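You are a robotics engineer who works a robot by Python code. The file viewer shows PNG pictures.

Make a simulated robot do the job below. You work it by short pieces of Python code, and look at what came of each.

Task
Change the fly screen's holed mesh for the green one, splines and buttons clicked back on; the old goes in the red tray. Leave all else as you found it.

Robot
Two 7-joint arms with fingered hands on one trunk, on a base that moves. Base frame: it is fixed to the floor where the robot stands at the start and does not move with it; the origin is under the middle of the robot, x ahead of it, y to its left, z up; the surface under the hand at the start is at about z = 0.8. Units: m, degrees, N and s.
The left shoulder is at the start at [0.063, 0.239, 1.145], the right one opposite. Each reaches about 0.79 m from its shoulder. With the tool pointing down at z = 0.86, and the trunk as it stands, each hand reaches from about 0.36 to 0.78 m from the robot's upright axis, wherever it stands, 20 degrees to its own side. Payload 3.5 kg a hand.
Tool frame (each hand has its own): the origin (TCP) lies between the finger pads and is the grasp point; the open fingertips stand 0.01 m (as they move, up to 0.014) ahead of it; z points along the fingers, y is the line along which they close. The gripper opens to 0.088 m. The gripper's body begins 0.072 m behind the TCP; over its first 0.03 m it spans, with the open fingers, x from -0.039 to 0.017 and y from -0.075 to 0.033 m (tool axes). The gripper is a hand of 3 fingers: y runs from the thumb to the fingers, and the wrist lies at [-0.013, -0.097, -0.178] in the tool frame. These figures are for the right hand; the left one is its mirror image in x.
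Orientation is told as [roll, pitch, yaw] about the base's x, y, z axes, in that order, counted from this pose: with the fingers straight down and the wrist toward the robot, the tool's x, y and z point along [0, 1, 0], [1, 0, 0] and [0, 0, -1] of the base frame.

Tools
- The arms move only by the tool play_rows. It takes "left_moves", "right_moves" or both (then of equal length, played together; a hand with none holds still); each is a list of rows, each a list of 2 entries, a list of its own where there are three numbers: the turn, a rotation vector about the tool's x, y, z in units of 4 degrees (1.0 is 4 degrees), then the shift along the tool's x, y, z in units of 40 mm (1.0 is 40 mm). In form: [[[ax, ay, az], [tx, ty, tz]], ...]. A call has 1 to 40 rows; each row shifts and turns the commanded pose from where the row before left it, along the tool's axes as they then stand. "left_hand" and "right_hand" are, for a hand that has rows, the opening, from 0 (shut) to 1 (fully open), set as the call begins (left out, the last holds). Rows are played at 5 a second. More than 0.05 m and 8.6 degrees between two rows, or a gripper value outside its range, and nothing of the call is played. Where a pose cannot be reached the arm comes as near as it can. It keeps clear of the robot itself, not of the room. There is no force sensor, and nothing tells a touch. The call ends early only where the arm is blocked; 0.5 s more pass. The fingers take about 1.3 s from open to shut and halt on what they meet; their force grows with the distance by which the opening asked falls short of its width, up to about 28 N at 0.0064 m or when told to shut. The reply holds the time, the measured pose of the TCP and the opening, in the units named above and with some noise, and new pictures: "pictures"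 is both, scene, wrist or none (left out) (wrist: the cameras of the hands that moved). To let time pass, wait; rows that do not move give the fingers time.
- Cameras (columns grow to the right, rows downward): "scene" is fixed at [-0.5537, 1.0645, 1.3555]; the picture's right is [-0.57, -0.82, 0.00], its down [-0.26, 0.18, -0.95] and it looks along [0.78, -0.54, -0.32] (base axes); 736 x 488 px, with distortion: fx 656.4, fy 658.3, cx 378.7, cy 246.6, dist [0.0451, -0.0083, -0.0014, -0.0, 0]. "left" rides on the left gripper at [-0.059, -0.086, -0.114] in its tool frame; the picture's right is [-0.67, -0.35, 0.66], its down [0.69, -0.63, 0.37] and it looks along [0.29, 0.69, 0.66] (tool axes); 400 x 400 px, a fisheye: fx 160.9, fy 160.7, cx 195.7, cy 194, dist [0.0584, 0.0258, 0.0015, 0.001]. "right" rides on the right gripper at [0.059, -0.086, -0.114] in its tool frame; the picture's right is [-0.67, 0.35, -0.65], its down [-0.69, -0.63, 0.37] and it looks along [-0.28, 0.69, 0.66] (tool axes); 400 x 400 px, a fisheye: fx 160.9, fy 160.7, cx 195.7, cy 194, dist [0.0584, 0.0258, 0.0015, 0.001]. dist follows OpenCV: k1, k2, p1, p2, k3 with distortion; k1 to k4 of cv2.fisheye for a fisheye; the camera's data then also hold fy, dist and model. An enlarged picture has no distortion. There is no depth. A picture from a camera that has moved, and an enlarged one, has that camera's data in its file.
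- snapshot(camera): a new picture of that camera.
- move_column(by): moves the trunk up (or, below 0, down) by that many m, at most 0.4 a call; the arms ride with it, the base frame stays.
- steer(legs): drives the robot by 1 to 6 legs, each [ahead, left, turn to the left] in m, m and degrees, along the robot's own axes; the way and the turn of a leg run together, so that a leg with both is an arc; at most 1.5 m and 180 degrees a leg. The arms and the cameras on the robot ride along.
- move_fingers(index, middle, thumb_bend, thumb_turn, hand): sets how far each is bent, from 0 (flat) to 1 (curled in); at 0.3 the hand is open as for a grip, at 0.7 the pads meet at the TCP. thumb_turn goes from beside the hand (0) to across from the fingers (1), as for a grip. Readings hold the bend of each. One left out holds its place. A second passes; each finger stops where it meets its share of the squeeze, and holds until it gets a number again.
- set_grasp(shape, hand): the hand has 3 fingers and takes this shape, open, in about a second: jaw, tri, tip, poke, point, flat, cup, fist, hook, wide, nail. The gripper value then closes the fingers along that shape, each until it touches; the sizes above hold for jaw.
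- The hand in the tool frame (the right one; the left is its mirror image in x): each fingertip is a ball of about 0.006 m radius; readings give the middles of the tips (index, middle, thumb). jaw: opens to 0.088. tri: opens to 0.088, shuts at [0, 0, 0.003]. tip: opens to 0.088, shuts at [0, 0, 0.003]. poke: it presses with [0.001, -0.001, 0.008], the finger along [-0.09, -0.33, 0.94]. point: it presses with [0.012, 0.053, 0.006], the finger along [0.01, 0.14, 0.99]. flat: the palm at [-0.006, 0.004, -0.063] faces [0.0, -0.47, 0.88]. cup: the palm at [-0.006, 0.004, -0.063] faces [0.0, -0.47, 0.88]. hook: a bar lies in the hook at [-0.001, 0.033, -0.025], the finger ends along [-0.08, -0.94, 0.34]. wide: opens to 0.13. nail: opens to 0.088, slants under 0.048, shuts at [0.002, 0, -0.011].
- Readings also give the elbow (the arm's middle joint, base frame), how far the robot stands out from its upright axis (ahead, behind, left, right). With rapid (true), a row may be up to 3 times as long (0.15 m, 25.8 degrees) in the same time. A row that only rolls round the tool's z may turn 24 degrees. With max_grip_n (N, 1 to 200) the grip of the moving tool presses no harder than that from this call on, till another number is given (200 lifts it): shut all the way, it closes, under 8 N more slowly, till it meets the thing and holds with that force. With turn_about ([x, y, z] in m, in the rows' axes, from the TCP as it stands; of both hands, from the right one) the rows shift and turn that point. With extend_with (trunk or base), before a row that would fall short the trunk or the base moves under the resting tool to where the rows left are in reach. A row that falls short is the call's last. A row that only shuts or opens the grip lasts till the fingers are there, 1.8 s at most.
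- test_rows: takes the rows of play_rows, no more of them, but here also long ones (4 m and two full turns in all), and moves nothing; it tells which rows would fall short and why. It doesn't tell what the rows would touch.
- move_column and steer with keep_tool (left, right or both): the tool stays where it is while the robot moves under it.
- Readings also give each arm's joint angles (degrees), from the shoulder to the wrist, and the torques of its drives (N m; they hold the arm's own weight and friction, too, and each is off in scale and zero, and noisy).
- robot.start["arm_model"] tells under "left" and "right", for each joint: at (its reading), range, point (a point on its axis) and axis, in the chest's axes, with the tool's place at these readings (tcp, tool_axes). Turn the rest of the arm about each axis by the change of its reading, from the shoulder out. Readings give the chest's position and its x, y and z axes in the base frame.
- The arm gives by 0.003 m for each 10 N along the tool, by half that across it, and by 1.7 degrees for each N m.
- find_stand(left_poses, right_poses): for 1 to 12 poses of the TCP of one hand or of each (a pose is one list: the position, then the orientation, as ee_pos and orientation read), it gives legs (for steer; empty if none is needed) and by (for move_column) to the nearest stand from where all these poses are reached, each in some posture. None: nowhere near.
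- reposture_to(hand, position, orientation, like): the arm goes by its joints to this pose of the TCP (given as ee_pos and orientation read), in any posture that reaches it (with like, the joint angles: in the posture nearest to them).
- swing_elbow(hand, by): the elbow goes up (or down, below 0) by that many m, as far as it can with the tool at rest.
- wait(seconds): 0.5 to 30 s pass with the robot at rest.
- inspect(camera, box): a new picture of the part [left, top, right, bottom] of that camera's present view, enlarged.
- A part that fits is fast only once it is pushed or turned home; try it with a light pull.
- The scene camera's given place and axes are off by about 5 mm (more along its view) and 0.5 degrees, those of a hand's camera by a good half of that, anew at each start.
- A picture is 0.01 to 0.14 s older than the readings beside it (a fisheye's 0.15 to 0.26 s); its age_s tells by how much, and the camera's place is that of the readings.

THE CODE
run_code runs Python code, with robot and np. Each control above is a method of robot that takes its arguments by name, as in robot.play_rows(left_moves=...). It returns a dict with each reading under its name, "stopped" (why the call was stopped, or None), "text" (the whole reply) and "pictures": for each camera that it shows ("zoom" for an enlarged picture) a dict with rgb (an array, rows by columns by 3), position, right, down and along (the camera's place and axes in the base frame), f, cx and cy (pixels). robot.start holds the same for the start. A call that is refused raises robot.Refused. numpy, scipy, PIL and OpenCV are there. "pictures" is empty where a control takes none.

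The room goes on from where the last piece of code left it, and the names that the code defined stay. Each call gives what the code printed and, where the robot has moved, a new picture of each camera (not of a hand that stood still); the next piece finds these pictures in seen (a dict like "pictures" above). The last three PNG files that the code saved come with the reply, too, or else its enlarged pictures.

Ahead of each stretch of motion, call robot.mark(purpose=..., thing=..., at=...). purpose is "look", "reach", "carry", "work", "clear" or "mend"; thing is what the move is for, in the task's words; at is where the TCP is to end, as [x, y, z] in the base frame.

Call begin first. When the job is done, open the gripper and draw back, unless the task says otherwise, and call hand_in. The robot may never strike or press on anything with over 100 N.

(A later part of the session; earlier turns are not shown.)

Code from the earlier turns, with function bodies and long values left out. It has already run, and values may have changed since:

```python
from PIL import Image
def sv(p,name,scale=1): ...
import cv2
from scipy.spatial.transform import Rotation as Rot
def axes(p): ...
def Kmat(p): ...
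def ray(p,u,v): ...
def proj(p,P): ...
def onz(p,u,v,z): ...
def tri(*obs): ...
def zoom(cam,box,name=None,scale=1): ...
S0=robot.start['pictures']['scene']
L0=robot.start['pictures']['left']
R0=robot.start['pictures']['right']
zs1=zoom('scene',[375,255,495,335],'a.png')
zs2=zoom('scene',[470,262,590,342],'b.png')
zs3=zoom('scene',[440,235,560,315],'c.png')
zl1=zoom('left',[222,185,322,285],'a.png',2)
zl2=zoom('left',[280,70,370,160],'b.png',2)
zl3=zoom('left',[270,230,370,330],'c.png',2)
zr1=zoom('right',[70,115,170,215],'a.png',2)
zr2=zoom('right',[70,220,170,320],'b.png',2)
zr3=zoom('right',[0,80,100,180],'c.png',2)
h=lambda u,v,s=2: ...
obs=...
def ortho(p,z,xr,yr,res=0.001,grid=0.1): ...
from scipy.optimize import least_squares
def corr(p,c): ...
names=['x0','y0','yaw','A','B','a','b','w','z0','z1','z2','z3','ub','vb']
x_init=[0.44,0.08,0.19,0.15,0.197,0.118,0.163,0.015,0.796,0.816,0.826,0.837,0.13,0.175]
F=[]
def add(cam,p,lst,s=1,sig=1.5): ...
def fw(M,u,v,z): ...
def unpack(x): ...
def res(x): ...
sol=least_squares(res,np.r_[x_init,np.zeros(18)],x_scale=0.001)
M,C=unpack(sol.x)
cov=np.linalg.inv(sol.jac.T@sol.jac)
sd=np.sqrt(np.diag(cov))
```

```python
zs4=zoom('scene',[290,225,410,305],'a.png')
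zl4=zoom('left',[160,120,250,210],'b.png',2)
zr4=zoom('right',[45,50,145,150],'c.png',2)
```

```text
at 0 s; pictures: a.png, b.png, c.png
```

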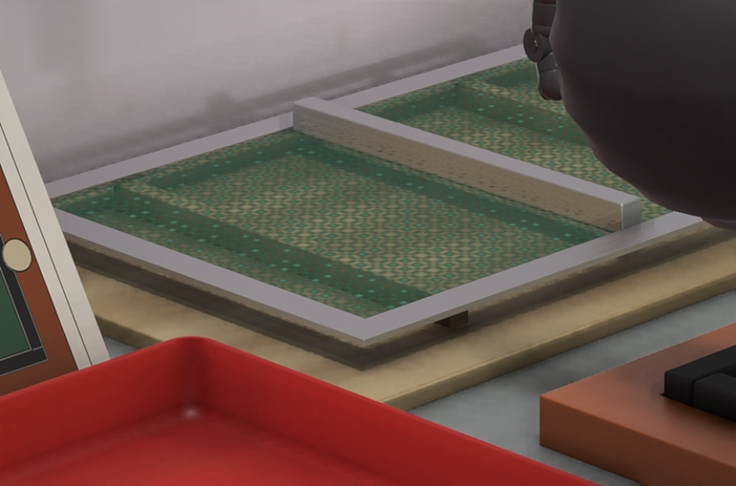

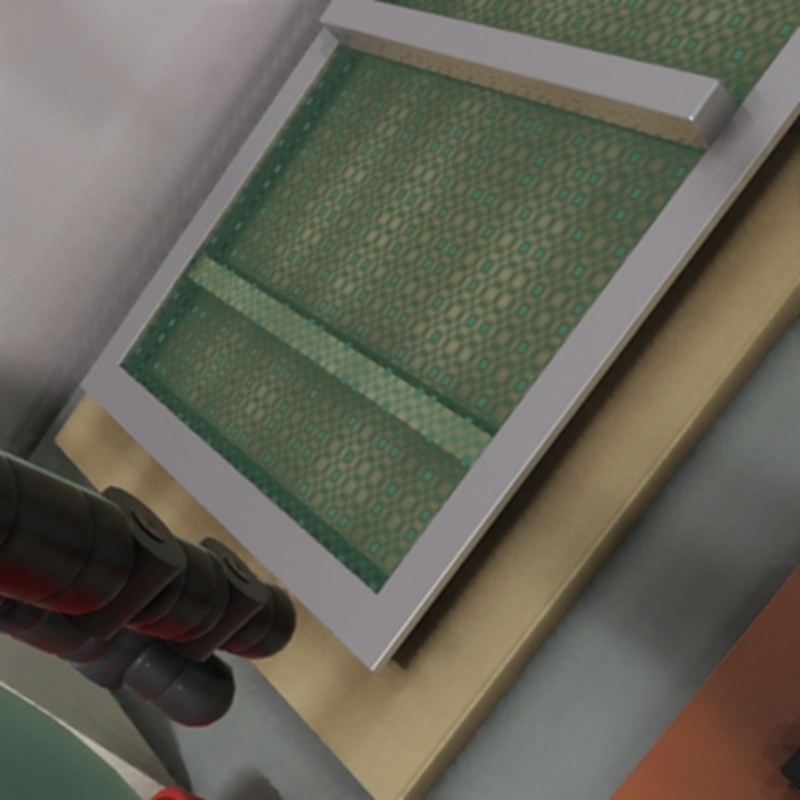

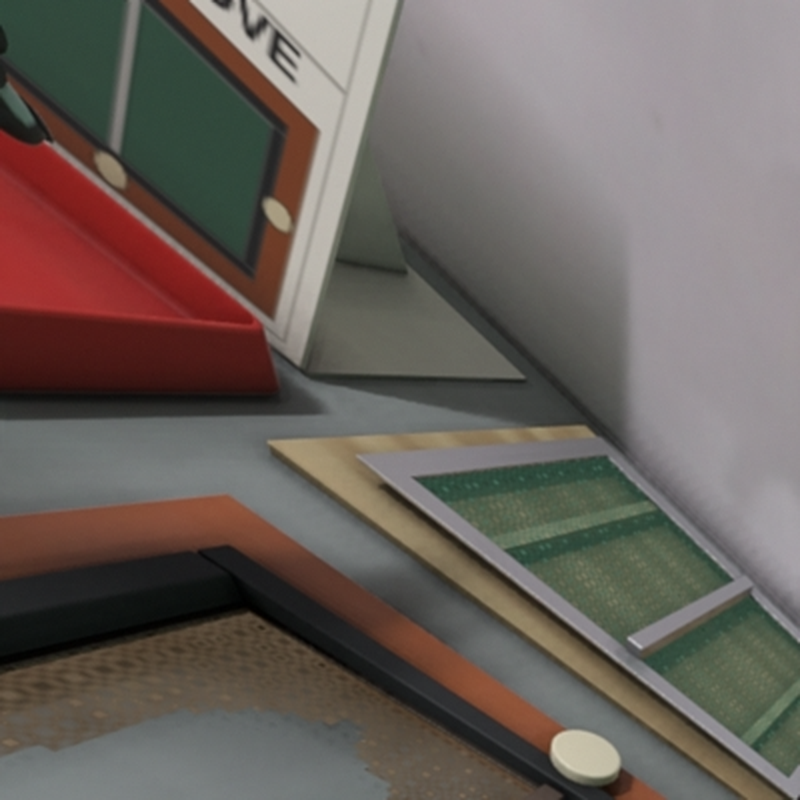

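```python
cs=lambda p:corr(p,C['scene']); cl=lambda p:corr(p,C['left']); cr=lambda p:corr(p,C['right'])
def tof(P):
    c,s=np.cos(M['yaw']),np.sin(M['yaw']); d=np.array(P[:2])-[M['x0'],M['y0']]; return np.array([c*d[0]+s*d[1],-s*d[0]+c*d[1],P[2]])
W=lambda u,v,z: fw(M,u,v,z)
obs={
'gNL':[(cs(zs4),365,339),(cl(zl4),*h(374,669)),(cr(zr4),*h(358,456))],
'gFL':[(cl(zl4),*h(81,386)),(cr(zr4),*h(598,437))],
'gNR':[(cl(zl2),*h(194,535)),(cr(zr1),*h(671,350)),(cr(zr3),*h(722,723))],
'barNL':[(cs(zs4),622,203),(cl(zl4),*h(692,119)),(cr(zr4),*h(627,639))],
'barNR':[(cs(zs4),640,198),(cl(zl4),*h(720,80)),(cr(zr4),*h(639,647))],
'barFL':[(cs(zs4),293,102),(cl(zl4),*h(321,18))],
'oldbarFL':[(cs(zs1),456,105),(cl(zl2),*h(274,716)),(cr(zr1),*h(120,317))],
'oldbarFR':[(cs(zs1),475,100),(cl(zl2),*h(291,700)),(cr(zr1),*h(161,343))],
'boardNR':[(cl(zl2),*h(257,514)),(cr(zr1),*h(688,443)),(cs(zs3),81,114)],
'trayFR':[(cs(zs4),192,338),(cr(zr4),*h(262,320))],
}
G={}
for k,o in obs.items():
    X,e=tri(*o); G[k]=X; print(k,X,tof(X),e)
print('board NL',tof(onz(cr(zr4),*h(267,441),0.806)))
for n,(u,v) in dict(NL=(257,384),NR=(410,314),FR=(322,282),FL=(172,333)).items():
    X=onz(cs(S0),u,v,0.829); print('tray',n,X,tof(X))
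for u,v in [(330,483),(450,408),(560,341)]:
    X=onz(cs(S0),u,v,0.8006); print('edge',X,tof(X))
print('mesh level', tri((cs(zs1),456,137),(cr(zr1),*h(160,366))))
print('button dia',np.linalg.norm(onz(cs(zs1),315,258,0.836)-onz(cs(zs1),421,258,0.836)))
print(tof(np.array([0,0,0])))
```

```text
gNL [0.6203 0.326  0.8228] [0.2241 0.2052 0.8228] [0.0004, 0.0003, 0.0006]
gFL [0.8351 0.3678 0.8253] [0.443  0.2068 0.8253] [0.0007, 0.0007]
gNR [0.6836 0.0093 0.8232] [ 0.2283 -0.1178  0.8232] [0.0008, 0.0004, 0.0012]
barNL [0.665  0.1759 0.8336] [0.2405 0.0494 0.8336] [0.0003, 0.0003, 0.0004]
barNR [0.6661 0.1662 0.8345] [0.2398 0.0396 0.8345] [0.0009, 0.0011, 0.0008]
barFL [0.8574 0.2118 0.832 ] [0.4363 0.0494 0.832 ] [0.0001, 0.0001]
oldbarFL [0.5316 0.1062 0.8239] [0.0967 0.0053 0.8239] [0.0002, 0.0001, 0.0001]
oldbarFR [0.5332 0.0955 0.8232] [ 0.0962 -0.0055  0.8232] [0.0, 0.0006, 0.0006]
boardNR [ 0.6674 -0.0225  0.8068] [ 0.2066 -0.1461  0.8068] [0.0004, 0.0005, 0.0002]
trayFR [0.6331 0.393  0.8352] [0.249  0.2686 0.8352] [0.0021, 0.0021]
board NL [0.204  0.2347 0.806 ]
tray NL [0.3065 0.6969 0.829 ] [-0.0162  0.6273  0.829 ]
tray NR [0.3844 0.3349 0.829 ] [-0.0061  0.2571  0.829 ]
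tray FR [0.6338 0.3895 0.829 ] [0.2491 0.2651 0.829 ]
tray FL [0.5648 0.7458 0.829 ] [0.2466 0.628  0.829 ]
edge [0.0685 0.7063 0.8006] [-0.2486  0.6803  0.8006]
edge [0.1156 0.4621 0.8006] [-0.247   0.4315  0.8006]
edge [0.1757 0.1379 0.8006] [-0.2474  0.1018  0.8006]
mesh level (array([0.5384, 0.0983, 0.8061]), [0.0014, 0.0014])
button dia 0.03588642537527976
[-0.4454 -0.0015  0.    ]
at 0 s; pictures: none, as the robot has not moved
```

```python
R00=np.array([[0,1,0],[1,0,0],[0,0,-1.]]).T
def Rof(rpy): return Rot.from_euler('xyz',rpy,degrees=True).as_matrix()@R00
def rpyof(R): return Rot.from_matrix(R@R00.T).as_euler('xyz',degrees=True)
last=robot.start
def meas(hand,r=None):
    r=r or last; return np.array(r[hand+'_ee_pos']),Rof(r[hand+'_orientation'])
def rows_from(start,poses):
    p,R=start; rows=[]
    for q,Q in poses:
        rv=Rot.from_matrix(R.T@Q).as_rotvec(degrees=True)/4; t=R.T@(q-p)/0.04
        rows.append([[float(x) for x in rv],[float(x) for x in t]]); p,R=q,Q
    return rows
YW=np.degrees(M['yaw'])
def test(hand,poses,start=None):
    r=robot.test_rows(**{hand+'_moves':rows_from(start or meas(hand),poses)}); return r['text']
T=[('left','bL',0,.173,.836,0),('right','bR',0,-.173,.836,0),('left','bF',.123,0,.836,-90),('right','bF',.123,0,.836,90),('left','bN',-.123,0,.836,-90),('right','bN',-.123,0,.836,90),
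('left','spN',-.105,0,.826,0),('right','spN',-.105,0,.826,0),('left','spF',.105,0,.826,0),('right','spF',.105,0,.826,0),('left','spL',0,.155,.826,-90),('right','spR',0,-.155,.826,90),
('left','old',0,0,.822,-90),('left','tray',.118,.445,.82,-90),('left','green',.336,.0445,.832,-90),('right','green',.336,.0445,.832,90)]
for hd,n,u,v,z,y in T:
    print(hd,n,W(u,v,z),test(hd,[(W(u,v,z),Rof([0,0,YW+y]))]))
```

```text
left bL [0.4058 0.2533 0.836 ] every row is in reach
left fingertips at the last pose, as now bent (base frame): [[0.454, 0.26, 0.834], [0.452, 0.274, 0.833], [0.355, 0.247, 0.834]]
right bR [ 0.4693 -0.0868  0.836 ] every row is in reach
right fingertips at the last pose, as now bent (base frame): [[0.514, -0.072, 0.834], [0.518, -0.086, 0.833], [0.418, -0.095, 0.835]]
left bF [0.5585 0.1058 0.836 ] every row is in reach
left fingertips at the last pose, as now bent (base frame): [[0.561, 0.059, 0.834], [0.575, 0.061, 0.833], [0.548, 0.157, 0.835]]
right bF [0.5585 0.1058 0.836 ] every row is in reach
right fingertips at the last pose, as now bent (base frame): [[0.542, 0.154, 0.833], [0.556, 0.157, 0.832], [0.565, 0.057, 0.834]]
left bN [0.3167 0.0607 0.836 ] every row is in reach
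left fingertips at the last pose, as now bent (base frame): [[0.319, 0.014, 0.833], [0.333, 0.016, 0.832], [0.306, 0.112, 0.834]]
right bN [0.3167 0.0607 0.836 ] every row is in reach
right fingertips at the last pose, as now bent (base frame): [[0.3, 0.109, 0.834], [0.314, 0.112, 0.833], [0.324, 0.012, 0.835]]
left spN [0.3344 0.064  0.826 ] every row is in reach
left fingertips at the last pose, as now bent (base frame): [[0.382, 0.07, 0.823], [0.381, 0.084, 0.822], [0.284, 0.057, 0.824]]
right spN [0.3344 0.064  0.826 ] every row is in reach
right fingertips at the last pose, as now bent (base frame): [[0.379, 0.078, 0.824], [0.383, 0.065, 0.823], [0.283, 0.055, 0.825]]
left spF [0.5408 0.1025 0.826 ] every row is in reach
left fingertips at the last pose, as now bent (base frame): [[0.589, 0.109, 0.824], [0.587, 0.123, 0.823], [0.49, 0.096, 0.825]]
right spF [0.5408 0.1025 0.826 ] every row is in reach
right fingertips at the last pose, as now bent (base frame): [[0.586, 0.117, 0.823], [0.589, 0.104, 0.822], [0.489, 0.094, 0.824]]
left spL [0.4092 0.2356 0.826 ] every row is in reach
left fingertips at the last pose, as now bent (base frame): [[0.412, 0.189, 0.824], [0.426, 0.191, 0.823], [0.399, 0.287, 0.824]]
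right spR [ 0.466  -0.0691  0.826 ] every row is in reach
right fingertips at the last pose, as now bent (base frame): [[0.45, -0.021, 0.824], [0.463, -0.018, 0.823], [0.473, -0.118, 0.825]]
left old [0.4376 0.0832 0.822 ] every row is in reach
left fingertips at the last pose, as now bent (base frame): [[0.44, 0.037, 0.82], [0.454, 0.038, 0.819], [0.427, 0.135, 0.821]]
left tray [0.4719 0.5423 0.82  ] every row is in reach
left fingertips at the last pose, as now bent (base frame): [[0.475, 0.496, 0.818], [0.489, 0.497, 0.817], [0.462, 0.594, 0.819]]
left green [0.7597 0.1886 0.832 ] left hand would fall short: row 1 (row 1: the arm is stretched; short by 0.083 m and 20.0 degrees; the last pose is in reach with the trunk moved by -0.2 m; with extend_with the robot looks for a place from which the rows are in reach)
left fingertips at the last pose, as now bent (base frame): [[0.762, 0.142, 0.831], [0.776, 0.143, 0.83], [0.749, 0.24, 0.832]]
right green [0.7597 0.1886 0.832 ] right hand would fall short: row 1 (row 1: joint 7 at its end (1 is at the shoulder); short by 0.238 m and 53.0 degrees; no clear posture reaches the last pose from here; it does with the base 0.141 m ahead and 0.141 to the left and the trunk moved by -0.15; with extend_with the robot looks for a place from which the rows are in reach)
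right fingertips at the last pose, as now bent (base frame): [[0.743, 0.237, 0.829], [0.757, 0.24, 0.828], [0.767, 0.14, 0.83]]
at 0 s; pictures: scene
```

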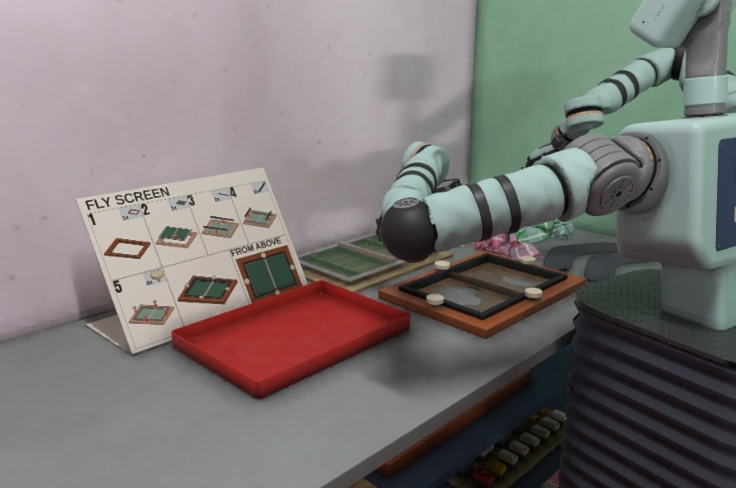

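```python
AM=robot.start['arm_model']
def fk(hand,q,r=None):
    r=r or last; m=AM[hand]; R=np.eye(3); t=np.zeros(3); pts=[]
    for i in range(7):
        a=np.array(m['axis'][i]); p=np.array(m['point'][i]); Ri=Rot.from_rotvec(a/np.linalg.norm(a)*np.radians(q[i]-m['at'][i])).as_matrix()
        pts.append(R@p+t); t=t+R@(p-Ri@p); R=R@Ri
    Ca=np.array(r['chest axes']).T; cp=np.array(r['chest position'])
    return cp+Ca@(R@np.array(m['tcp'])+t), Ca@R@np.array(m['tool_axes']).T, np.array([cp+Ca@p for p in pts])
for hd in ('left','right'):
    p,R,pts=fk(hd,last[hd+'_joint angles']); print(p,rpyof(R),pts)
def Rt(yaw,tx=0,ty=0):  # yaw relative to the frame; then tilts about tool x and y
    return Rof([0,0,YW+yaw])@Rot.from_euler('XY',[tx,ty],degrees=True).as_matrix()
for ty in (20,30,40,45):
  for tx in (0,-15,15):
    R=Rt(-90,tx,ty); print(ty,tx,R[:,2],test('left',[(W(.336,.0445,.832),R)]).split('\n')[0])
for hd,n,u,v,z,y in [('left','parkN',-.19,0,.81,0),('right','parkN',-.19,0,.81,0),('left','parkN',-.17,0.0,.81,0),('left','pb',-.1,.26,.826,0),('left','pb',-.1,.33,.826,0),('left','pb',-.1,.4,.826,-90),('left','pb',-.1,.33,.826,-90),('right','pb',-.19,-.22,.826,0),('right','pb',-.19,-.15,.826,90),('right','pb',.175,-.15,.826,90),('right','pb',.175,0,.81,0),('left','pb',.175,0,.81,0)]:
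    print(hd,n,u,v,y,test(hd,[(W(u,v,z),Rt(y))]).split('\n')[0])
```

```text
[0.472  0.3068 0.9437] [-0.4227 -0.2871 -0.038 ] [[0.0519 0.172  1.144 ]
 [0.0624 0.2385 1.1453]
 [0.0853 0.3233 1.124 ]
 [0.1664 0.5139 1.0756]
 [0.2478 0.4645 1.0869]
 [0.3742 0.3208 1.121 ]
 [0.4076 0.3205 1.0772]]
[ 0.4535 -0.0844  1.0142] [-0.5387 -0.1108 -0.0588] [[ 0.0519 -0.174   1.144 ]
 [ 0.0729 -0.2327  1.1698]
 [ 0.1402 -0.2768  1.2109]
 [ 0.3147 -0.3575  1.3019]
 [ 0.347  -0.2723  1.2719]
 [ 0.3564 -0.0954  1.192 ]
 [ 0.3895 -0.0958  1.1481]]
20 0 [ 0.3362  0.0627 -0.9397] left hand would fall short: row 1 (row 1: the arm is stretched; short by 0.043 m and 10.0 degrees; the last pose is in reach with the trunk moved by -0.2 m; with extend_with the robot looks for a place from which the rows are in reach)
20 -15 [ 0.3808 -0.1763 -0.9077] left hand would fall short: row 1 (row 1: the arm is stretched; short by 0.044 m and 11.0 degrees; the last pose is in reach with the trunk moved by -0.15 m; with extend_with the robot looks for a place from which the rows are in reach)
20 15 [ 0.2916  0.3018 -0.9077] left hand would fall short: row 1 (row 1: the arm is stretched; short by 0.048 m and 13.0 degrees; the last pose is in reach with the trunk moved by -0.2 m; with extend_with the robot looks for a place from which the rows are in reach)
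30 0 [ 0.4915  0.0917 -0.866 ] left hand would fall short: row 1 (row 1: the arm is stretched; short by 0.022 m and 6.0 degrees; the last pose is in reach with the trunk moved by -0.15 m; with extend_with the robot looks for a place from which the rows are in reach)
30 -15 [ 0.5326 -0.1286 -0.8365] left hand would fall short: row 1 (row 1: the arm is stretched; short by 0.025 m and 6.0 degrees; the last pose is in reach with the trunk moved by -0.15 m; with extend_with the robot looks for a place from which the rows are in reach)
30 15 [ 0.4504  0.3121 -0.8365] left hand would fall short: row 1 (row 1: the arm is stretched; short by 0.025 m and 7.0 degrees; the last pose is in reach with the trunk moved by -0.15 m; with extend_with the robot looks for a place from which the rows are in reach)
40 0 [ 0.6319  0.1179 -0.766 ] every row is in reach
40 -15 [ 0.6683 -0.077  -0.7399] left hand would fall short: row 1 (row 1: the arm is stretched; short by 0.008 m and 2.0 degrees; the last pose is in reach with the trunk moved by -0.1 m; with extend_with the robot looks for a place from which the rows are in reach)
40 15 [ 0.5955  0.3128 -0.7399] left hand would fall short: row 1 (row 1: the arm is stretched; short by 0.003 m and 1.0 degrees; the last pose is in reach with the trunk moved by -0.1 m; with extend_with the robot looks for a place from which the rows are in reach)
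45 0 [ 0.6951  0.1297 -0.7071] every row is in reach
45 -15 [ 0.7287 -0.0502 -0.683 ] every row is in reach
45 15 [ 0.6615  0.3096 -0.683 ] every row is in reach
left parkN -0.19 0 0 left hand would fall short: row 1 (row 1: joint 4 at its end (1 is at the shoulder); short by 0.189 m and 5.0 degrees; another posture of the arm reaches the last pose; with extend_with the robot looks for a place from which the rows are in reach)
right parkN -0.19 0 0 every row is in reach
left parkN -0.17 0.0 0 every row is in reach
left pb -0.1 0.26 0 left hand would fall short: row 1 (row 1: joint 4 at its end (1 is at the shoulder); short by 0.067 m and 3.0 degrees; another posture of the arm reaches the last pose; with extend_with the robot looks for a place from which the rows are in reach)
left pb -0.1 0.33 0 every row is in reach
left pb -0.1 0.4 -90 every row is in reach
left pb -0.1 0.33 -90 every row is in reach
right pb -0.19 -0.22 0 right hand would fall short: row 1 (row 1: joint 4, 5 at its end (1 is at the shoulder); short by 0.132 m and 6.0 degrees; the last pose is in reach with the trunk moved by 0.05 m; with extend_with the robot looks for a place from which the rows are in reach)
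right pb -0.19 -0.15 90 every row is in reach
right pb 0.175 -0.15 90 right hand would fall short: row 1 (row 1: the arm is stretched; short by 0.022 m and 8.0 degrees; the last pose is in reach with the trunk moved by -0.15 m; with extend_with the robot looks for a place from which the rows are in reach)
right pb 0.175 0 0 every row is in reach
left pb 0.175 0 0 every row is in reach
at 0 s; pictures: scene
```

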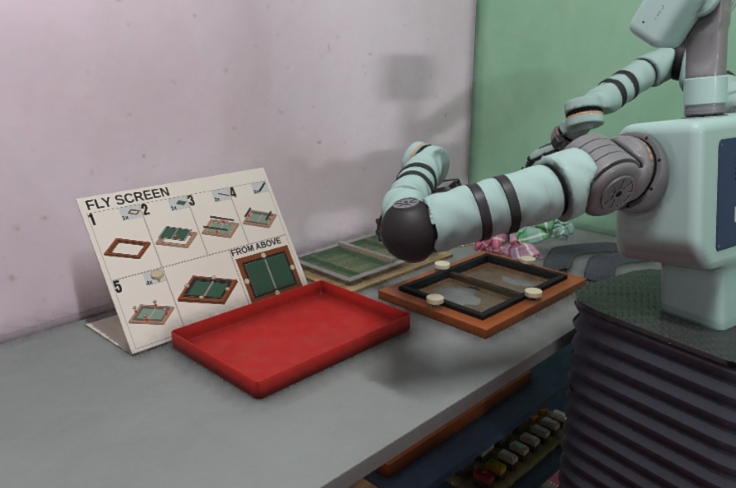

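```python
from scipy.spatial.transform import Slerp
cmd={hd:meas(hd) for hd in ('left','right')}
LOG=[]
def interp(a,b,t):
    return a[0]+(b[0]-a[0])*t, a[1]@Rot.from_rotvec(t*Rot.from_matrix(a[1].T@b[1]).as_rotvec()).as_matrix()
def dense(wps,blend=0.03):
    pts=[wps[0]]
    for i in range(1,len(wps)):
        a,b=wps[i-1],wps[i]
        if i<len(wps)-1 and blend>0:
            c=wps[i+1]; la=max(np.linalg.norm(b[0]-a[0]),1e-6); lc=max(np.linalg.norm(c[0]-b[0]),1e-6)
            e=interp(b,a,min(.5,blend/la)); f=interp(b,c,min(.5,blend/lc)); s=pts[-1]
            pts+=[interp(s,e,t) for t in np.linspace(0,1,30)[1:]]
            pts+=[interp(interp(e,b,t),interp(b,f,t),t) for t in np.linspace(0,1,20)[1:]]
        else:
            s=pts[-1]; pts+=[interp(s,b,t) for t in np.linspace(0,1,30)[1:]]
    return pts
def plan(start,wps,step=0.035,ang=7,blend=0.03,n=None,nmin=1):
    D=dense([start]+list(wps),blend)
    c=[0]+[max(np.linalg.norm(b[0]-a[0])/step,np.degrees(Rot.from_matrix(a[1].T@b[1]).magnitude())/ang)+1e-9 for a,b in zip(D[:-1],D[1:])]
    c=np.cumsum(c); N=n or max(nmin,int(np.ceil(c[-1]+(1.5 if c[-1]>1.5 else 0)-1e-4)))
    w=np.ones(N)
    if N>=4: w[0]=w[-1]=0.4; w[1]=w[-2]=0.85
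    s=np.cumsum(w)/w.sum()*c[-1]; out=[]
    for x in s:
        i=min(max(np.searchsorted(c,x),1),len(D)-1); out.append(interp(D[i-1],D[i],np.clip((x-c[i-1])/(c[i]-c[i-1]),0,1)))
    out[-1]=wps[-1]; return out
def show(r,hands):
    for hd in hands:
        p,R=meas(hd,r); e=p-cmd[hd][0]; er=Rot.from_matrix(R@cmd[hd][1].T).as_rotvec(degrees=True)
        print(hd,'uvz',tof(p),'rpy',r[hd+'_orientation'],'err_mm',np.round(e*1000,1),'rot',np.round(er,1),'w',r[hd+'_width'],'\n  tips',r[hd+'_fingertips'],'\n  q',r[hd+'_joint angles'],'tq',r[hd+'_joint torques'],'elb',r[hd+'_elbow'])
    print('t',r['time'],'stopped',r['stopped'],'chest',r['chest position'])
def play(left=None,right=None,lg=None,rg=None,quiet=False,**kw):
    global last
    P={k:list(v) for k,v in dict(left=left,right=right).items() if v}
    N=max(len(v) for v in P.values()); a={}
    for hd,v in P.items():
        v+=[v[-1]]*(N-len(v)); a[hd+'_moves']=rows_from(cmd[hd],v)
    if lg is not None: a['left_hand']=float(lg)
    if rg is not None: a['right_hand']=float(rg)
    r=robot.play_rows(**a,**kw); last=r; LOG.append(r)
    for hd,v in P.items(): cmd[hd]=v[-1]
    if not quiet: show(r,P)
    if r['stopped'] or 'short' in r['text']: print(r['text'])
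    return r
def go(hand,wps,g=None,step=0.035,ang=7,blend=0.03,n=None,nmin=1,**kw):
    ps=plan(cmd[hand],wps,step,ang,blend,n,nmin)
    return play(**{hand:ps,hand[0]+'g':g},**kw)
def chk(hand,wps,**kw):
    ps=plan(cmd[hand],wps,**kw); return test(hand,ps,cmd[hand]).split('\n')[0]
def tips(hand,r=None):
    r=r or last; p,R=meas(hand,r); return np.array([tof(p+R@np.array(t)) for t in r[hand+'_fingertips']])
tgt=(W(0,M['vb']-0.002,0.885),Rt(0))
print(chk('left',[tgt]))
robot.mark(purpose='reach',thing='left button',at=list(map(float,W(0,M['vb']-0.002,0.841))))
r=go('left',[tgt],g=0.6)
print(r['text']); print(tips('left'))
```

```text
every row is in reach
left uvz [-0.0011  0.1733  0.8851] rpy [-0.3, -0.2, 10.3] err_mm [-1.5  2.2  0.1] rot [-0.3 -0.3 -0.3] w 0.0529 
  tips [[-0.0055, 0.0318, 0.003], [0.0085, 0.0317, 0.0032], [0.0, -0.0334, 0.0033]] 
  q [25.5, 68.7, -30.3, 139.3, 64.2, -103.1, 105.9] tq [6.11, 8.0, 5.36, 1.95, -0.39, 0.0, 0.03] elb [0.1565, 0.506, 1.0375]
t 2.2 stopped None chest [0.0153, -0.0152, 1.1503]
time: 2.2
left_ee_pos: [0.4047, 0.2534, 0.8851]
left_orientation: [-0.3, -0.2, 10.3]
left_width: 0.0529
left_shape: jaw
left_bend: [0.47, 0.46, 0.45, 0.99]
left_fingertips: [[-0.0055, 0.0318, 0.003], [0.0085, 0.0317, 0.0032], [0.0, -0.0334, 0.0033]]
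left_joint angles: [25.5, 68.7, -30.3, 139.3, 64.2, -103.1, 105.9]
left_joint torques: [6.11, 8.0, 5.36, 1.95, -0.39, 0.0, 0.03]
left_elbow: [0.1565, 0.506, 1.0375]
right_ee_pos: [0.4559, -0.0952, 1.013]
right_orientation: [0.3, 0.0, -0.1]
right_width: 0.0873
right_shape: jaw
right_bend: [0.3, 0.3, 0.3, 0.97]
right_fingertips: [[0.0048, 0.0486, 0.0021], [-0.009, 0.0504, 0.0029], [-0.0003, -0.0502, 0.0008]]
right_joint angles: [119.8, 56.4, -100.8, 126.7, -136.9, 82.4, -101.0]
right_joint torques: [11.62, 1.83, 5.26, -2.21, -0.27, -0.06, 0.07]
right_elbow: [0.3135, -0.3603, 1.299]
left joints allow a turn about the tool's z of: [320.0, -30.0]
trunk travel left (down, up): [-0.225, 0.23]
robot x, y, heading: [-0.0008, -0.0002, -0.0]
stands out: [0.52, 0.231, 0.563, 0.443]
chest position: [0.0153, -0.0152, 1.1503]
chest axes: [[0.9898, 0.0017, -0.1423], [0.0, 0.9999, 0.0123], [0.1424, -0.0122, 0.9897]]
[[ 0.0307  0.1677  0.8822]
 [ 0.0306  0.1817  0.882 ]
 [-0.0345  0.1735  0.8817]]
at 2 s; pictures: scene, left
```

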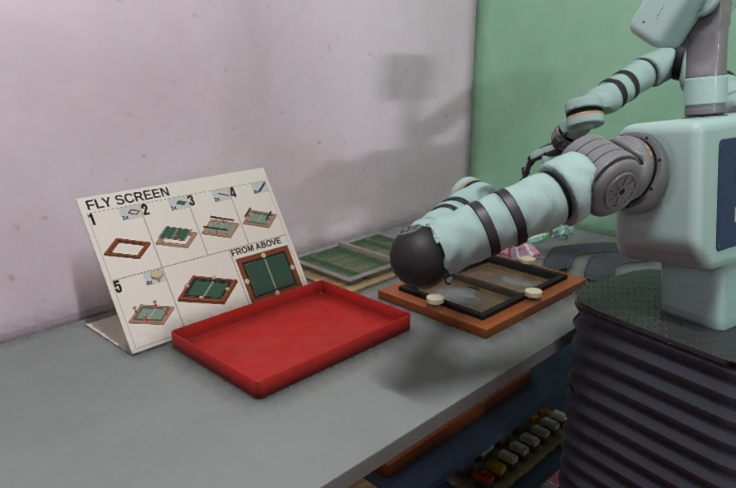

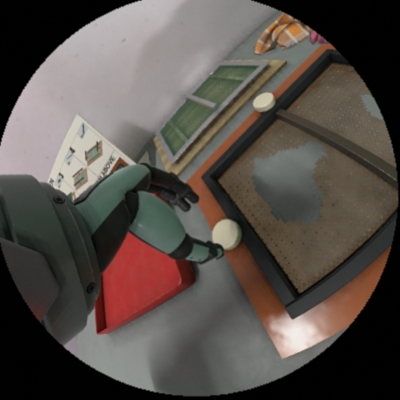

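```python
def rect(u0,u1,v0,v1,z): return [W(u0,v0,z),W(u1,v0,z),W(u1,v1,z),W(u0,v1,z),W(u0,v0,z)]
def circ(u,v,z,r): return [W(u+r*np.cos(t),v+r*np.sin(t),z) for t in np.linspace(0,2*np.pi,25)]
BP={'L':(0,M['vb']),'R':(0,-M['vb']),'F':(M['ub'],0),'N':(-M['ub'],0)}
def model_lines():
    A,B,a,b,w=[M[k] for k in 'ABabw']
    L=[rect(-A,A,-B,B,M['z1']),rect(a-w,a,-b,b,M['z2']),rect(-a,-a+w,-b,b,M['z2']),rect(-a+w,a-w,b-w,b,M['z2']),rect(-a+w,a-w,-b,-b+w,M['z2'])]
    L+=[circ(*p,M['z3'],0.0175) for p in BP.values()]
    return L
def overlay(p,lines,name,scale=2,col=(0,255,255),pts=()):
    im=np.array(Image.fromarray(p['rgb']).resize((p['rgb'].shape[1]*scale,p['rgb'].shape[0]*scale),Image.LANCZOS))
    for ln in lines:
        ln=np.array(ln); Q=np.concatenate([np.linspace(a,b,12) for a,b in zip(ln[:-1],ln[1:])])
        ok=((Q-p['position'])@np.array(p['along']))>0.005
        uv=(proj(p,Q)+.5)*scale-.5
        for i in range(len(uv)-1):
            if ok[i] and ok[i+1] and np.abs(uv[i:i+2]).max()<5000: cv2.line(im,tuple((uv[i]*16).astype(int).tolist()),tuple((uv[i+1]*16).astype(int).tolist()),col,1,cv2.LINE_AA,4)
    for P in pts:
        uv=(proj(p,P)[0]+.5)*scale-.5; cv2.drawMarker(im,tuple(np.round(uv).astype(int).tolist()),(255,0,255),cv2.MARKER_CROSS,12,1)
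    Image.fromarray(im).save(name)
for i in range(4):
    r=robot.snapshot(camera='left'); print(r.keys() if i==0 else '',r.get('left_ee_pos'),r['pictures']['left']['position'],r['pictures']['left']['along'])
z1_=zoom('left',[180,170,270,270]); z2_=zoom('left',[240,260,340,370]); z3_=zoom('left',[200,60,320,180])
overlay(cl(z1_),model_lines(),'a.png',pts=[W(*t) for t in tips('left')]);overlay(cl(z2_),model_lines(),'b.png');overlay(cl(z3_),model_lines(),'c.png')
```

```text
dict_keys(['stopped', 'text', 'taken', 'pictures']) None [0.33   0.1803 0.9997] [ 0.6342  0.4036 -0.6595]
 None [0.33   0.1803 0.9997] [ 0.6342  0.4036 -0.6595]
 None [0.33   0.1803 0.9997] [ 0.6342  0.4036 -0.6595]
 None [0.33   0.1803 0.9997] [ 0.6342  0.4036 -0.6595]
at 2 s; pictures: a.png, b.png, c.png
```

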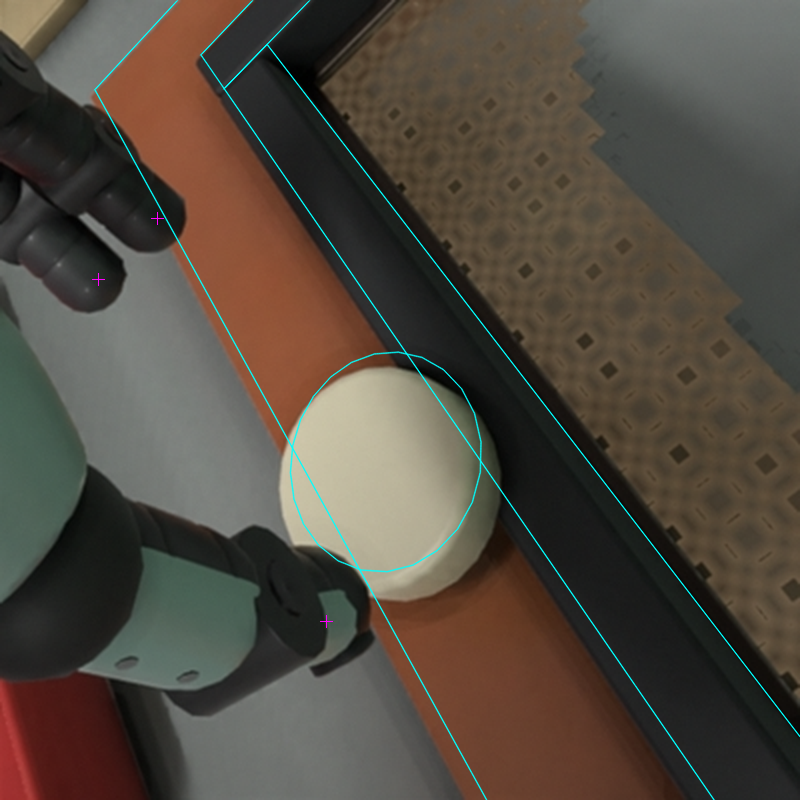

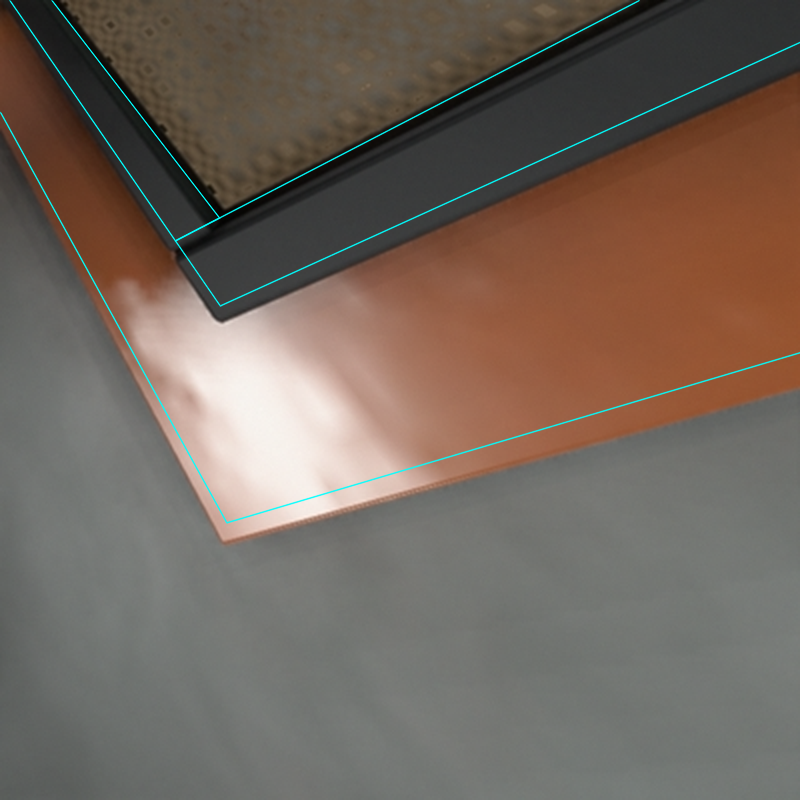

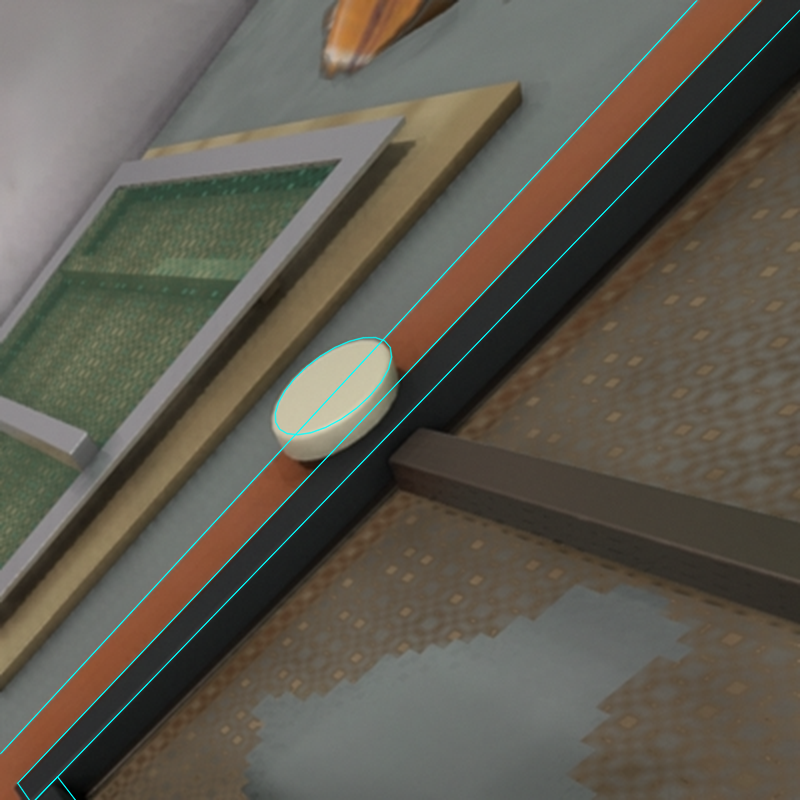

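```python
from scipy.ndimage import map_coordinates, gaussian_filter1d
def find_edge(p,P0,P1,Pin,wts,n=30,rng=4,thr=8,sig=0.7):
    # points on the edge P0-P1; feature (rgb.wts) is higher on the side of the point offset Pin
    img=p['rgb'].astype(float)@np.array(wts,float); out=[]
    for t in np.linspace(0,1,n):
        P=P0+(P1-P0)*t; uv=proj(p,[P,P+(P1-P0)*1e-3,P+Pin*1e-3]); 
        if (P-p['position'])@np.array(p['along'])<0.01: continue
        H,Wd=img.shape
        if not(6<uv[0,0]<Wd-7 and 6<uv[0,1]<H-7): continue
        if p.get('model')=='fisheye' and np.hypot(uv[0,0]-p['cx'],uv[0,1]-p['cy'])>188: continue
        d=uv[1]-uv[0]; d/=np.linalg.norm(d); nr=np.array([-d[1],d[0]])
        if nr@(uv[2]-uv[0])<0: nr=-nr
        s=np.arange(-rng-2,rng+2.01,0.1); pr=0
        for o in (-1,0,1):
            xy=uv[0]+s[:,None]*nr+o*d; pr=pr+map_coordinates(img,[xy[:,1],xy[:,0]],order=1,mode='nearest')/3
        g=gaussian_filter1d(pr,sig*10,order=1)*10; g[:20]=0; g[-20:]=0; i=np.argmax(g)
        if g[i]>thr and 20<i<len(s)-21: out.append((t,uv[0]+s[i]*nr,nr))
    return out
EDGES={'outer':[('A,-B+.005,z1','A,B-.005,z1',(-1,0)),('-A,-B+.005,z1','-A,B-.005,z1',(1,0)),('-A+.005,B,z1','A-.005,B,z1',(0,-1)),('-A+.005,-B,z1','A-.005,-B,z1',(0,1))],
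'spline':[('a,-b+.005,z2','a,b-.005,z2',(1,0)),('-a,-b+.005,z2','-a,b-.005,z2',(-1,0)),('-a+.005,b,z2','a-.005,b,z2',(0,1)),('-a+.005,-b,z2','a-.005,-b,z2',(0,-1))]}
def collect(p,kinds=('outer','spline'),rng=4):
    ob=[]; cf=tof(p['position'])
    for k in kinds:
        for e0,e1,nin in EDGES[k]:
            f0,f1=np.array(eval(e0,{},dict(M))),np.array(eval(e1,{},dict(M)))
            outn=-np.array(nin) if k=='outer' else np.array(nin)
            if (cf[:2]-f0[:2])@outn>-0.002: continue
            Pin=W(*nin,0)-W(0,0,0)
            for t,uv,nr in find_edge(p,W(*f0),W(*f1),Pin,(1,-.5,-.5) if k=='outer' else (1,0,0),rng=rng,thr=5):
                ob.append((compile(e0,'','eval'),compile(e1,'','eval'),t,uv,nr))
    return ob
def edge_res(p,ob,Mm):
    if not ob: return np.zeros(0)
    cache={}
    def g(e):
        if e not in cache: cache[e]=fw(Mm,*eval(e,{},Mm))
        return cache[e]
    P=np.array([g(o[0])+(g(o[1])-g(o[0]))*o[2] for o in ob]); uv=proj(p,P)
    return np.einsum('ij,ij->i',uv-np.array([o[3] for o in ob]),np.array([o[4] for o in ob]))
L1=robot.snapshot(camera='left')['pictures']['left']
VIEWS=[dict(cam='left',p=L0,kinds=('outer','spline'),pts=[f for f in F if f[0]=='left']),dict(cam='right',p=R0,kinds=('outer','spline'),pts=[f for f in F if f[0]=='right']),
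 dict(cam='left',p=L1,kinds=('outer','spline'),pts=[('left',z1_,'A,B,z1',*h(91,96),1.2),('left',z1_,'a,b,z2',*h(196,61),1.2),('left',z2_,'-A,B,z1',*h(224,545),1.2),('left',z2_,'-a,b,z2',*h(220,323),1.2),('left',z3_,'ub,0,z3',*h(332,385),1.2),('left',z1_,'0,vb,z3',*h(379,474),1.5)])]
for V in VIEWS: V['d']=np.zeros(6)
TIPS=[]
def tipobs(cam,p,r,idx,u,v,sig=1.0):
    pos,R=meas(cam,r); TIPS.append((cam,p,pos+R@np.array(r[cam+'_fingertips'][idx]),u,v,sig))
tipobs('left',z1_,last,0,*h(152,217)); tipobs('left',z1_,last,1,*h(92,277))
def bundle(verbose=True,iters=2):
    global M,C
    n=len(names)
    for it in range(iters):
        for V in VIEWS:
            if V.get('frozen'): continue
            V['ob']=collect(corr(V['p'],C[V['cam']]+V['d']),V['kinds'],rng=4 if it==0 else 2)
        def res(x):
            Mm,Cc=unpack(x); r=[]
            for cam,p,e,u,v,sg in F:
                if cam=='scene': r+=list((proj(corr(p,Cc[cam]),fw(Mm,*eval(e,{},Mm)))[0]-[u,v])/sg)
            for cam,p,P,u,v,sg in TIPS: r+=list((proj(corr(p,Cc[cam]),P)[0]-[u,v])/sg)
            for i,V in enumerate(VIEWS):
                d=x[n+18+6*i:n+24+6*i]; c=Cc[V['cam']]+d
                for cam,p,e,u,v,sg in V['pts']: r+=list((proj(corr(p,c),fw(Mm,*eval(e,{},Mm)))[0]-[u,v])/sg)
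                e=edge_res(corr(V['p'],c),V['ob'],Mm)/0.3; r+=list(np.sign(e)*np.sqrt(np.log1p(e**2))*0.6)
                r+=list(d[:3]/np.radians(.15))+list(d[3:]/.0008)
            for k,(sa,st) in dict(scene=(.5,.005),left=(.3,.003),right=(.3,.003)).items():
                r+=list(Cc[k][:3]/np.radians(sa))+list(Cc[k][3:]/st)
            return np.array(r)
        x0=np.r_[[M[k] for k in names],C['scene'],C['left'],C['right'],np.concatenate([V['d'] for V in VIEWS])]
        sol=least_squares(res,x0,x_scale=0.001,max_nfev=25); M,C=unpack(sol.x)
        for i,V in enumerate(VIEWS): V['d']=sol.x[n+18+6*i:n+24+6*i]
    if verbose:
        sd=np.sqrt(np.diag(np.linalg.inv(sol.jac.T@sol.jac)))
        print({k:(round(float(M[k]),4),round(float(s),4)) for k,s in zip(names,sd)},np.degrees(M['yaw']))
        for k in C: print(k,np.degrees(C[k][:3]),C[k][3:])
        for V in VIEWS:
            e=edge_res(corr(V['p'],C[V['cam']]+V['d']),V['ob'],M); print(V['cam'],np.round(np.degrees(V['d'][:3]),2),np.round(V['d'][3:]*1000,1),len(e),np.round(np.median(np.abs(e)),2))
bundle()
overlay(corr(z1_,C['left']+VIEWS[2]['d']),model_lines(),'a.png')
```

```text
{'x0': (0.435, 0.0016), 'y0': (0.0845, 0.0011), 'yaw': (0.1822, 0.0026), 'A': (0.1441, 0.0006), 'B': (0.1931, 0.0007), 'a': (0.1125, 0.0004), 'b': (0.1617, 0.0006), 'w': (0.0141, 0.0002), 'z0': (0.802, 0.0018), 'z1': (0.8207, 0.0017), 'z2': (0.8296, 0.0017), 'z3': (0.8397, 0.0017), 'ub': (0.1225, 0.0006), 'vb': (0.1715, 0.0007)} 10.440476323321722
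scene [0.5261 0.1112 0.0047] [ 0.0014  0.0016 -0.0007]
left [-0.3258  0.2689  0.1338] [ 0.0006 -0.0007 -0.0011]
right [-0.1942 -0.0671  0.0595] [-0.002  -0.0011 -0.0025]
left [-0.02  0.17  0.09] [-0.5  0.6 -0.7] 96 0.3
right [-0.05 -0.02  0.01] [-0.1 -0.1 -0.2] 129 0.11
left [-0.04 -0.08 -0.05] [ 0.7 -0.8  0.6] 114 0.09
at 2 s; pictures: a.png
```

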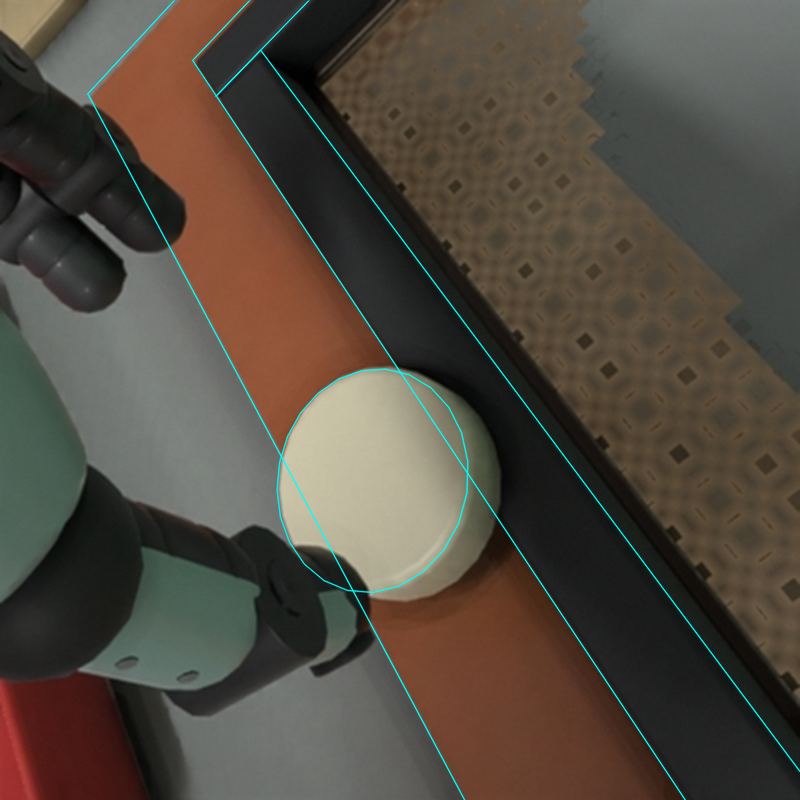

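```python
YW=np.degrees(M['yaw']); BP={'L':(0,M['vb']),'R':(0,-M['vb']),'F':(M['ub'],0),'N':(-M['ub'],0)}
def tool_from_view(hand,p,d,r=None):
    pos,R=meas(hand,r); a=corr(p,C[hand]); b=corr(p,C[hand]+d)
    dR=axes(b).T@axes(a); return b['position']+dR@(pos-a['position']), dR@R
def locate(hand,kinds=('outer','spline'),keep=False,verbose=True):
    p=robot.snapshot(camera=hand)['pictures'][hand]; d=np.zeros(6)
    for rng in (4,2):
        ob=collect(corr(p,C[hand]+d),kinds,rng=rng)
        def res(d):
            e=edge_res(corr(p,C[hand]+d),ob,M)/0.3
            return np.r_[np.sign(e)*np.sqrt(np.log1p(e**2))*0.6,d[:3]/np.radians(.2),d[3:]/.0012]
        d=least_squares(res,d,x_scale=0.001).x
    e=edge_res(corr(p,C[hand]+d),ob,M); T=tool_from_view(hand,p,d)
    if keep: VIEWS.append(dict(cam=hand,p=p,kinds=kinds,pts=[],d=d))
    if verbose: print('locate',hand,'n',len(e),'med',np.round(np.median(np.abs(e)),2),'uvz',tof(T[0]),'rpy',np.round(rpyof(T[1]),2),'true-meas',np.round((T[0]-meas(hand)[0])*1000,1),'true-cmd',np.round((T[0]-cmd[hand][0])*1000,1))
    return T,d
T,d=locate('left')
bias={'left':T[0]-cmd['left'][0],'right':np.zeros(3)}
Rg=Rt(0); pg=W(0,M['vb'],M['z3']-0.002)-Rg@np.array([0.0012,-0.0003,0])
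r=go('left',[(pg-bias['left'],Rg)],step=0.015)
T,d=locate('left'); print('want',tof(pg))
z=zoom('left',[160,160,270,270]); overlay(corr(z,C['left']+d),model_lines(),'a.png',pts=[T[0]+T[1]@np.array(t) for t in last['left_fingertips']])
zoom('scene',[400,255,490,315],'b.png')
```

```text
locate left n 114 med 0.03 uvz [0.0013 0.1709 0.8844] rpy [-0.31 -0.28 10.41] true-meas [ 0.6 -0.6 -0.7] true-cmd [-1.   1.7 -0.6]
left uvz [0.0014 0.1702 0.8391] rpy [-0.3, -0.1, 10.3] err_mm [0.1 1.7 0.8] rot [-0.3 -0.2 -0.1] w 0.0529 
  tips [[-0.0055, 0.0318, 0.003], [0.0085, 0.0317, 0.0032], [0.0, -0.0334, 0.0033]] 
  q [21.6, 64.9, -34.9, 135.1, 52.8, -97.0, 102.8] tq [5.78, 7.55, 5.16, 2.75, -0.37, 0.07, 0.02] elb [0.1443, 0.4982, 1.0131]
t 3.5 stopped None chest [0.0154, -0.0152, 1.1503]
locate left n 93 med 0.04 uvz [0.0002 0.1714 0.8413] rpy [-0.33 -0.19 10.5 ] true-meas [-1.4  1.   2.2] true-cmd [-1.2  2.7  3. ]
want [0.0003 0.1703 0.8377]
at 3 s; pictures: scene, left, a.png, b.png
```

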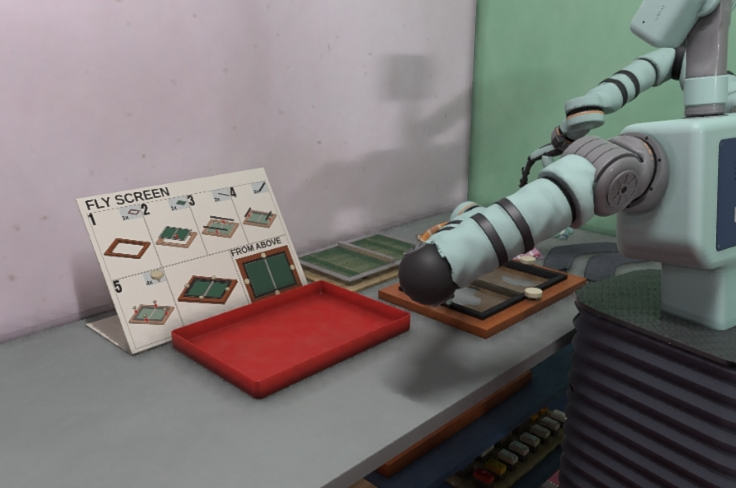

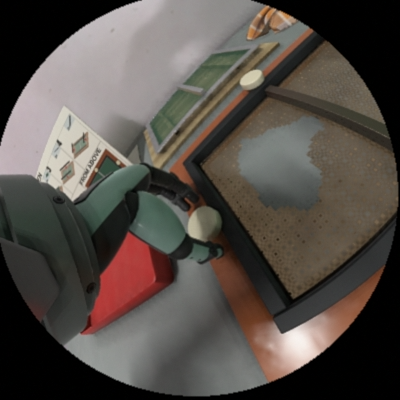

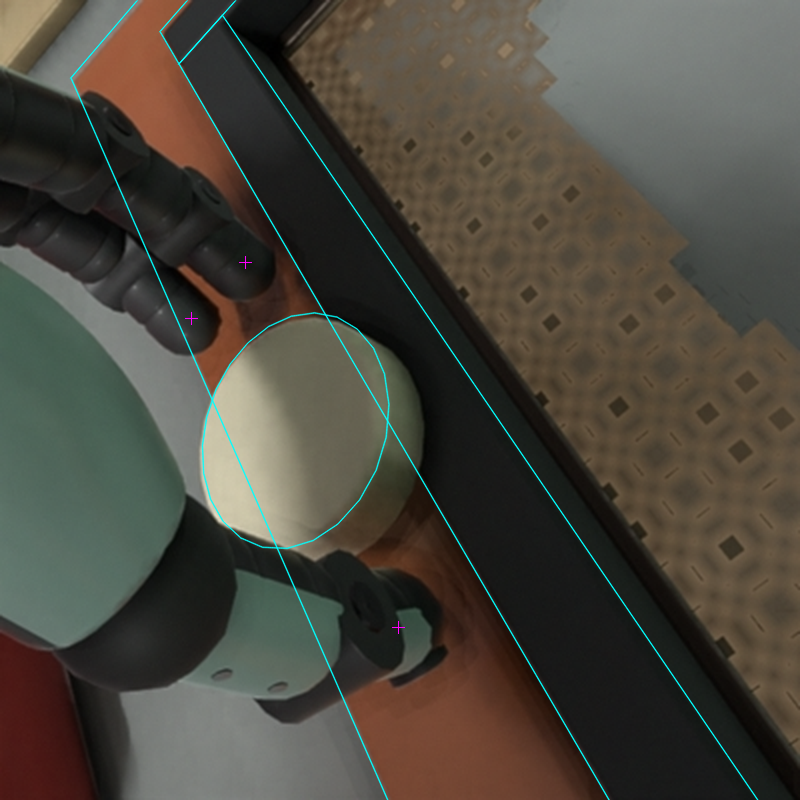

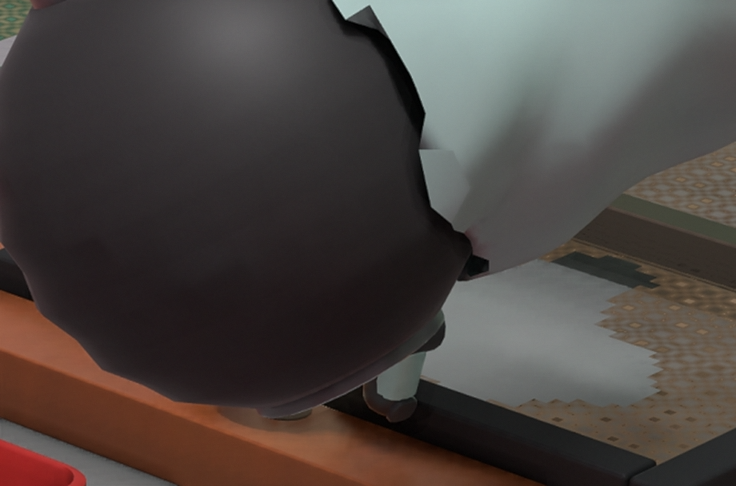

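```python
T,d=locate('left',keep=True); VIEWS[-1]['pts']=[('left',z,'0,vb,z3',*h(296,430),1.5)]
tipobs('left',z,last,0,*h(240,264)); tipobs('left',z,last,1,*h(185,320))
bundle()
T,d=locate('left')
print(M['z3'],tof(T[0]+T[1]@np.array(last['left_fingertips'][0])))
```

```text
locate left n 94 med 0.05 uvz [0.0002 0.1714 0.8412] rpy [-0.34 -0.21 10.5 ] true-meas [-1.4  1.   2.1] true-cmd [-1.2  2.7  2.9]
{'x0': (0.4357, 0.0014), 'y0': (0.0836, 0.001), 'yaw': (0.182, 0.0026), 'A': (0.1445, 0.0005), 'B': (0.1936, 0.0007), 'a': (0.1128, 0.0004), 'b': (0.1621, 0.0006), 'w': (0.0141, 0.0002), 'z0': (0.8003, 0.0016), 'z1': (0.8189, 0.0016), 'z2': (0.8279, 0.0015), 'z3': (0.8378, 0.0015), 'ub': (0.1229, 0.0006), 'vb': (0.1719, 0.0007)} 10.42914502529029
scene [0.5199 0.1181 0.0132] [ 0.0009  0.0025 -0.0028]
left [-0.3674  0.2395  0.098 ] [ 0.0011 -0.001  -0.0008]
right [-0.1988 -0.0489  0.0605] [-0.0017 -0.0004 -0.0013]
left [0.02 0.16 0.15] [-0.1  0.5 -0.1] 96 0.3
right [-0.05 -0.01  0.02] [-0.1 -0.  -0.1] 129 0.1
left [-0.01 -0.04 -0.01] [ 1.3 -0.9  1.3] 114 0.09
left [-0.08 -0.05 -0.11] [-1.1  0.2 -1.2] 94 0.09
locate left n 93 med 0.01 uvz [-0.0001  0.172   0.8404] rpy [-0.33 -0.16 10.43] true-meas [-1.   0.6  1.3] true-cmd [-0.8  2.4  2.1]
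0.8378449784272305 [0.0317 0.1665 0.8375]
at 3 s; pictures: none, as the robot has not moved
```

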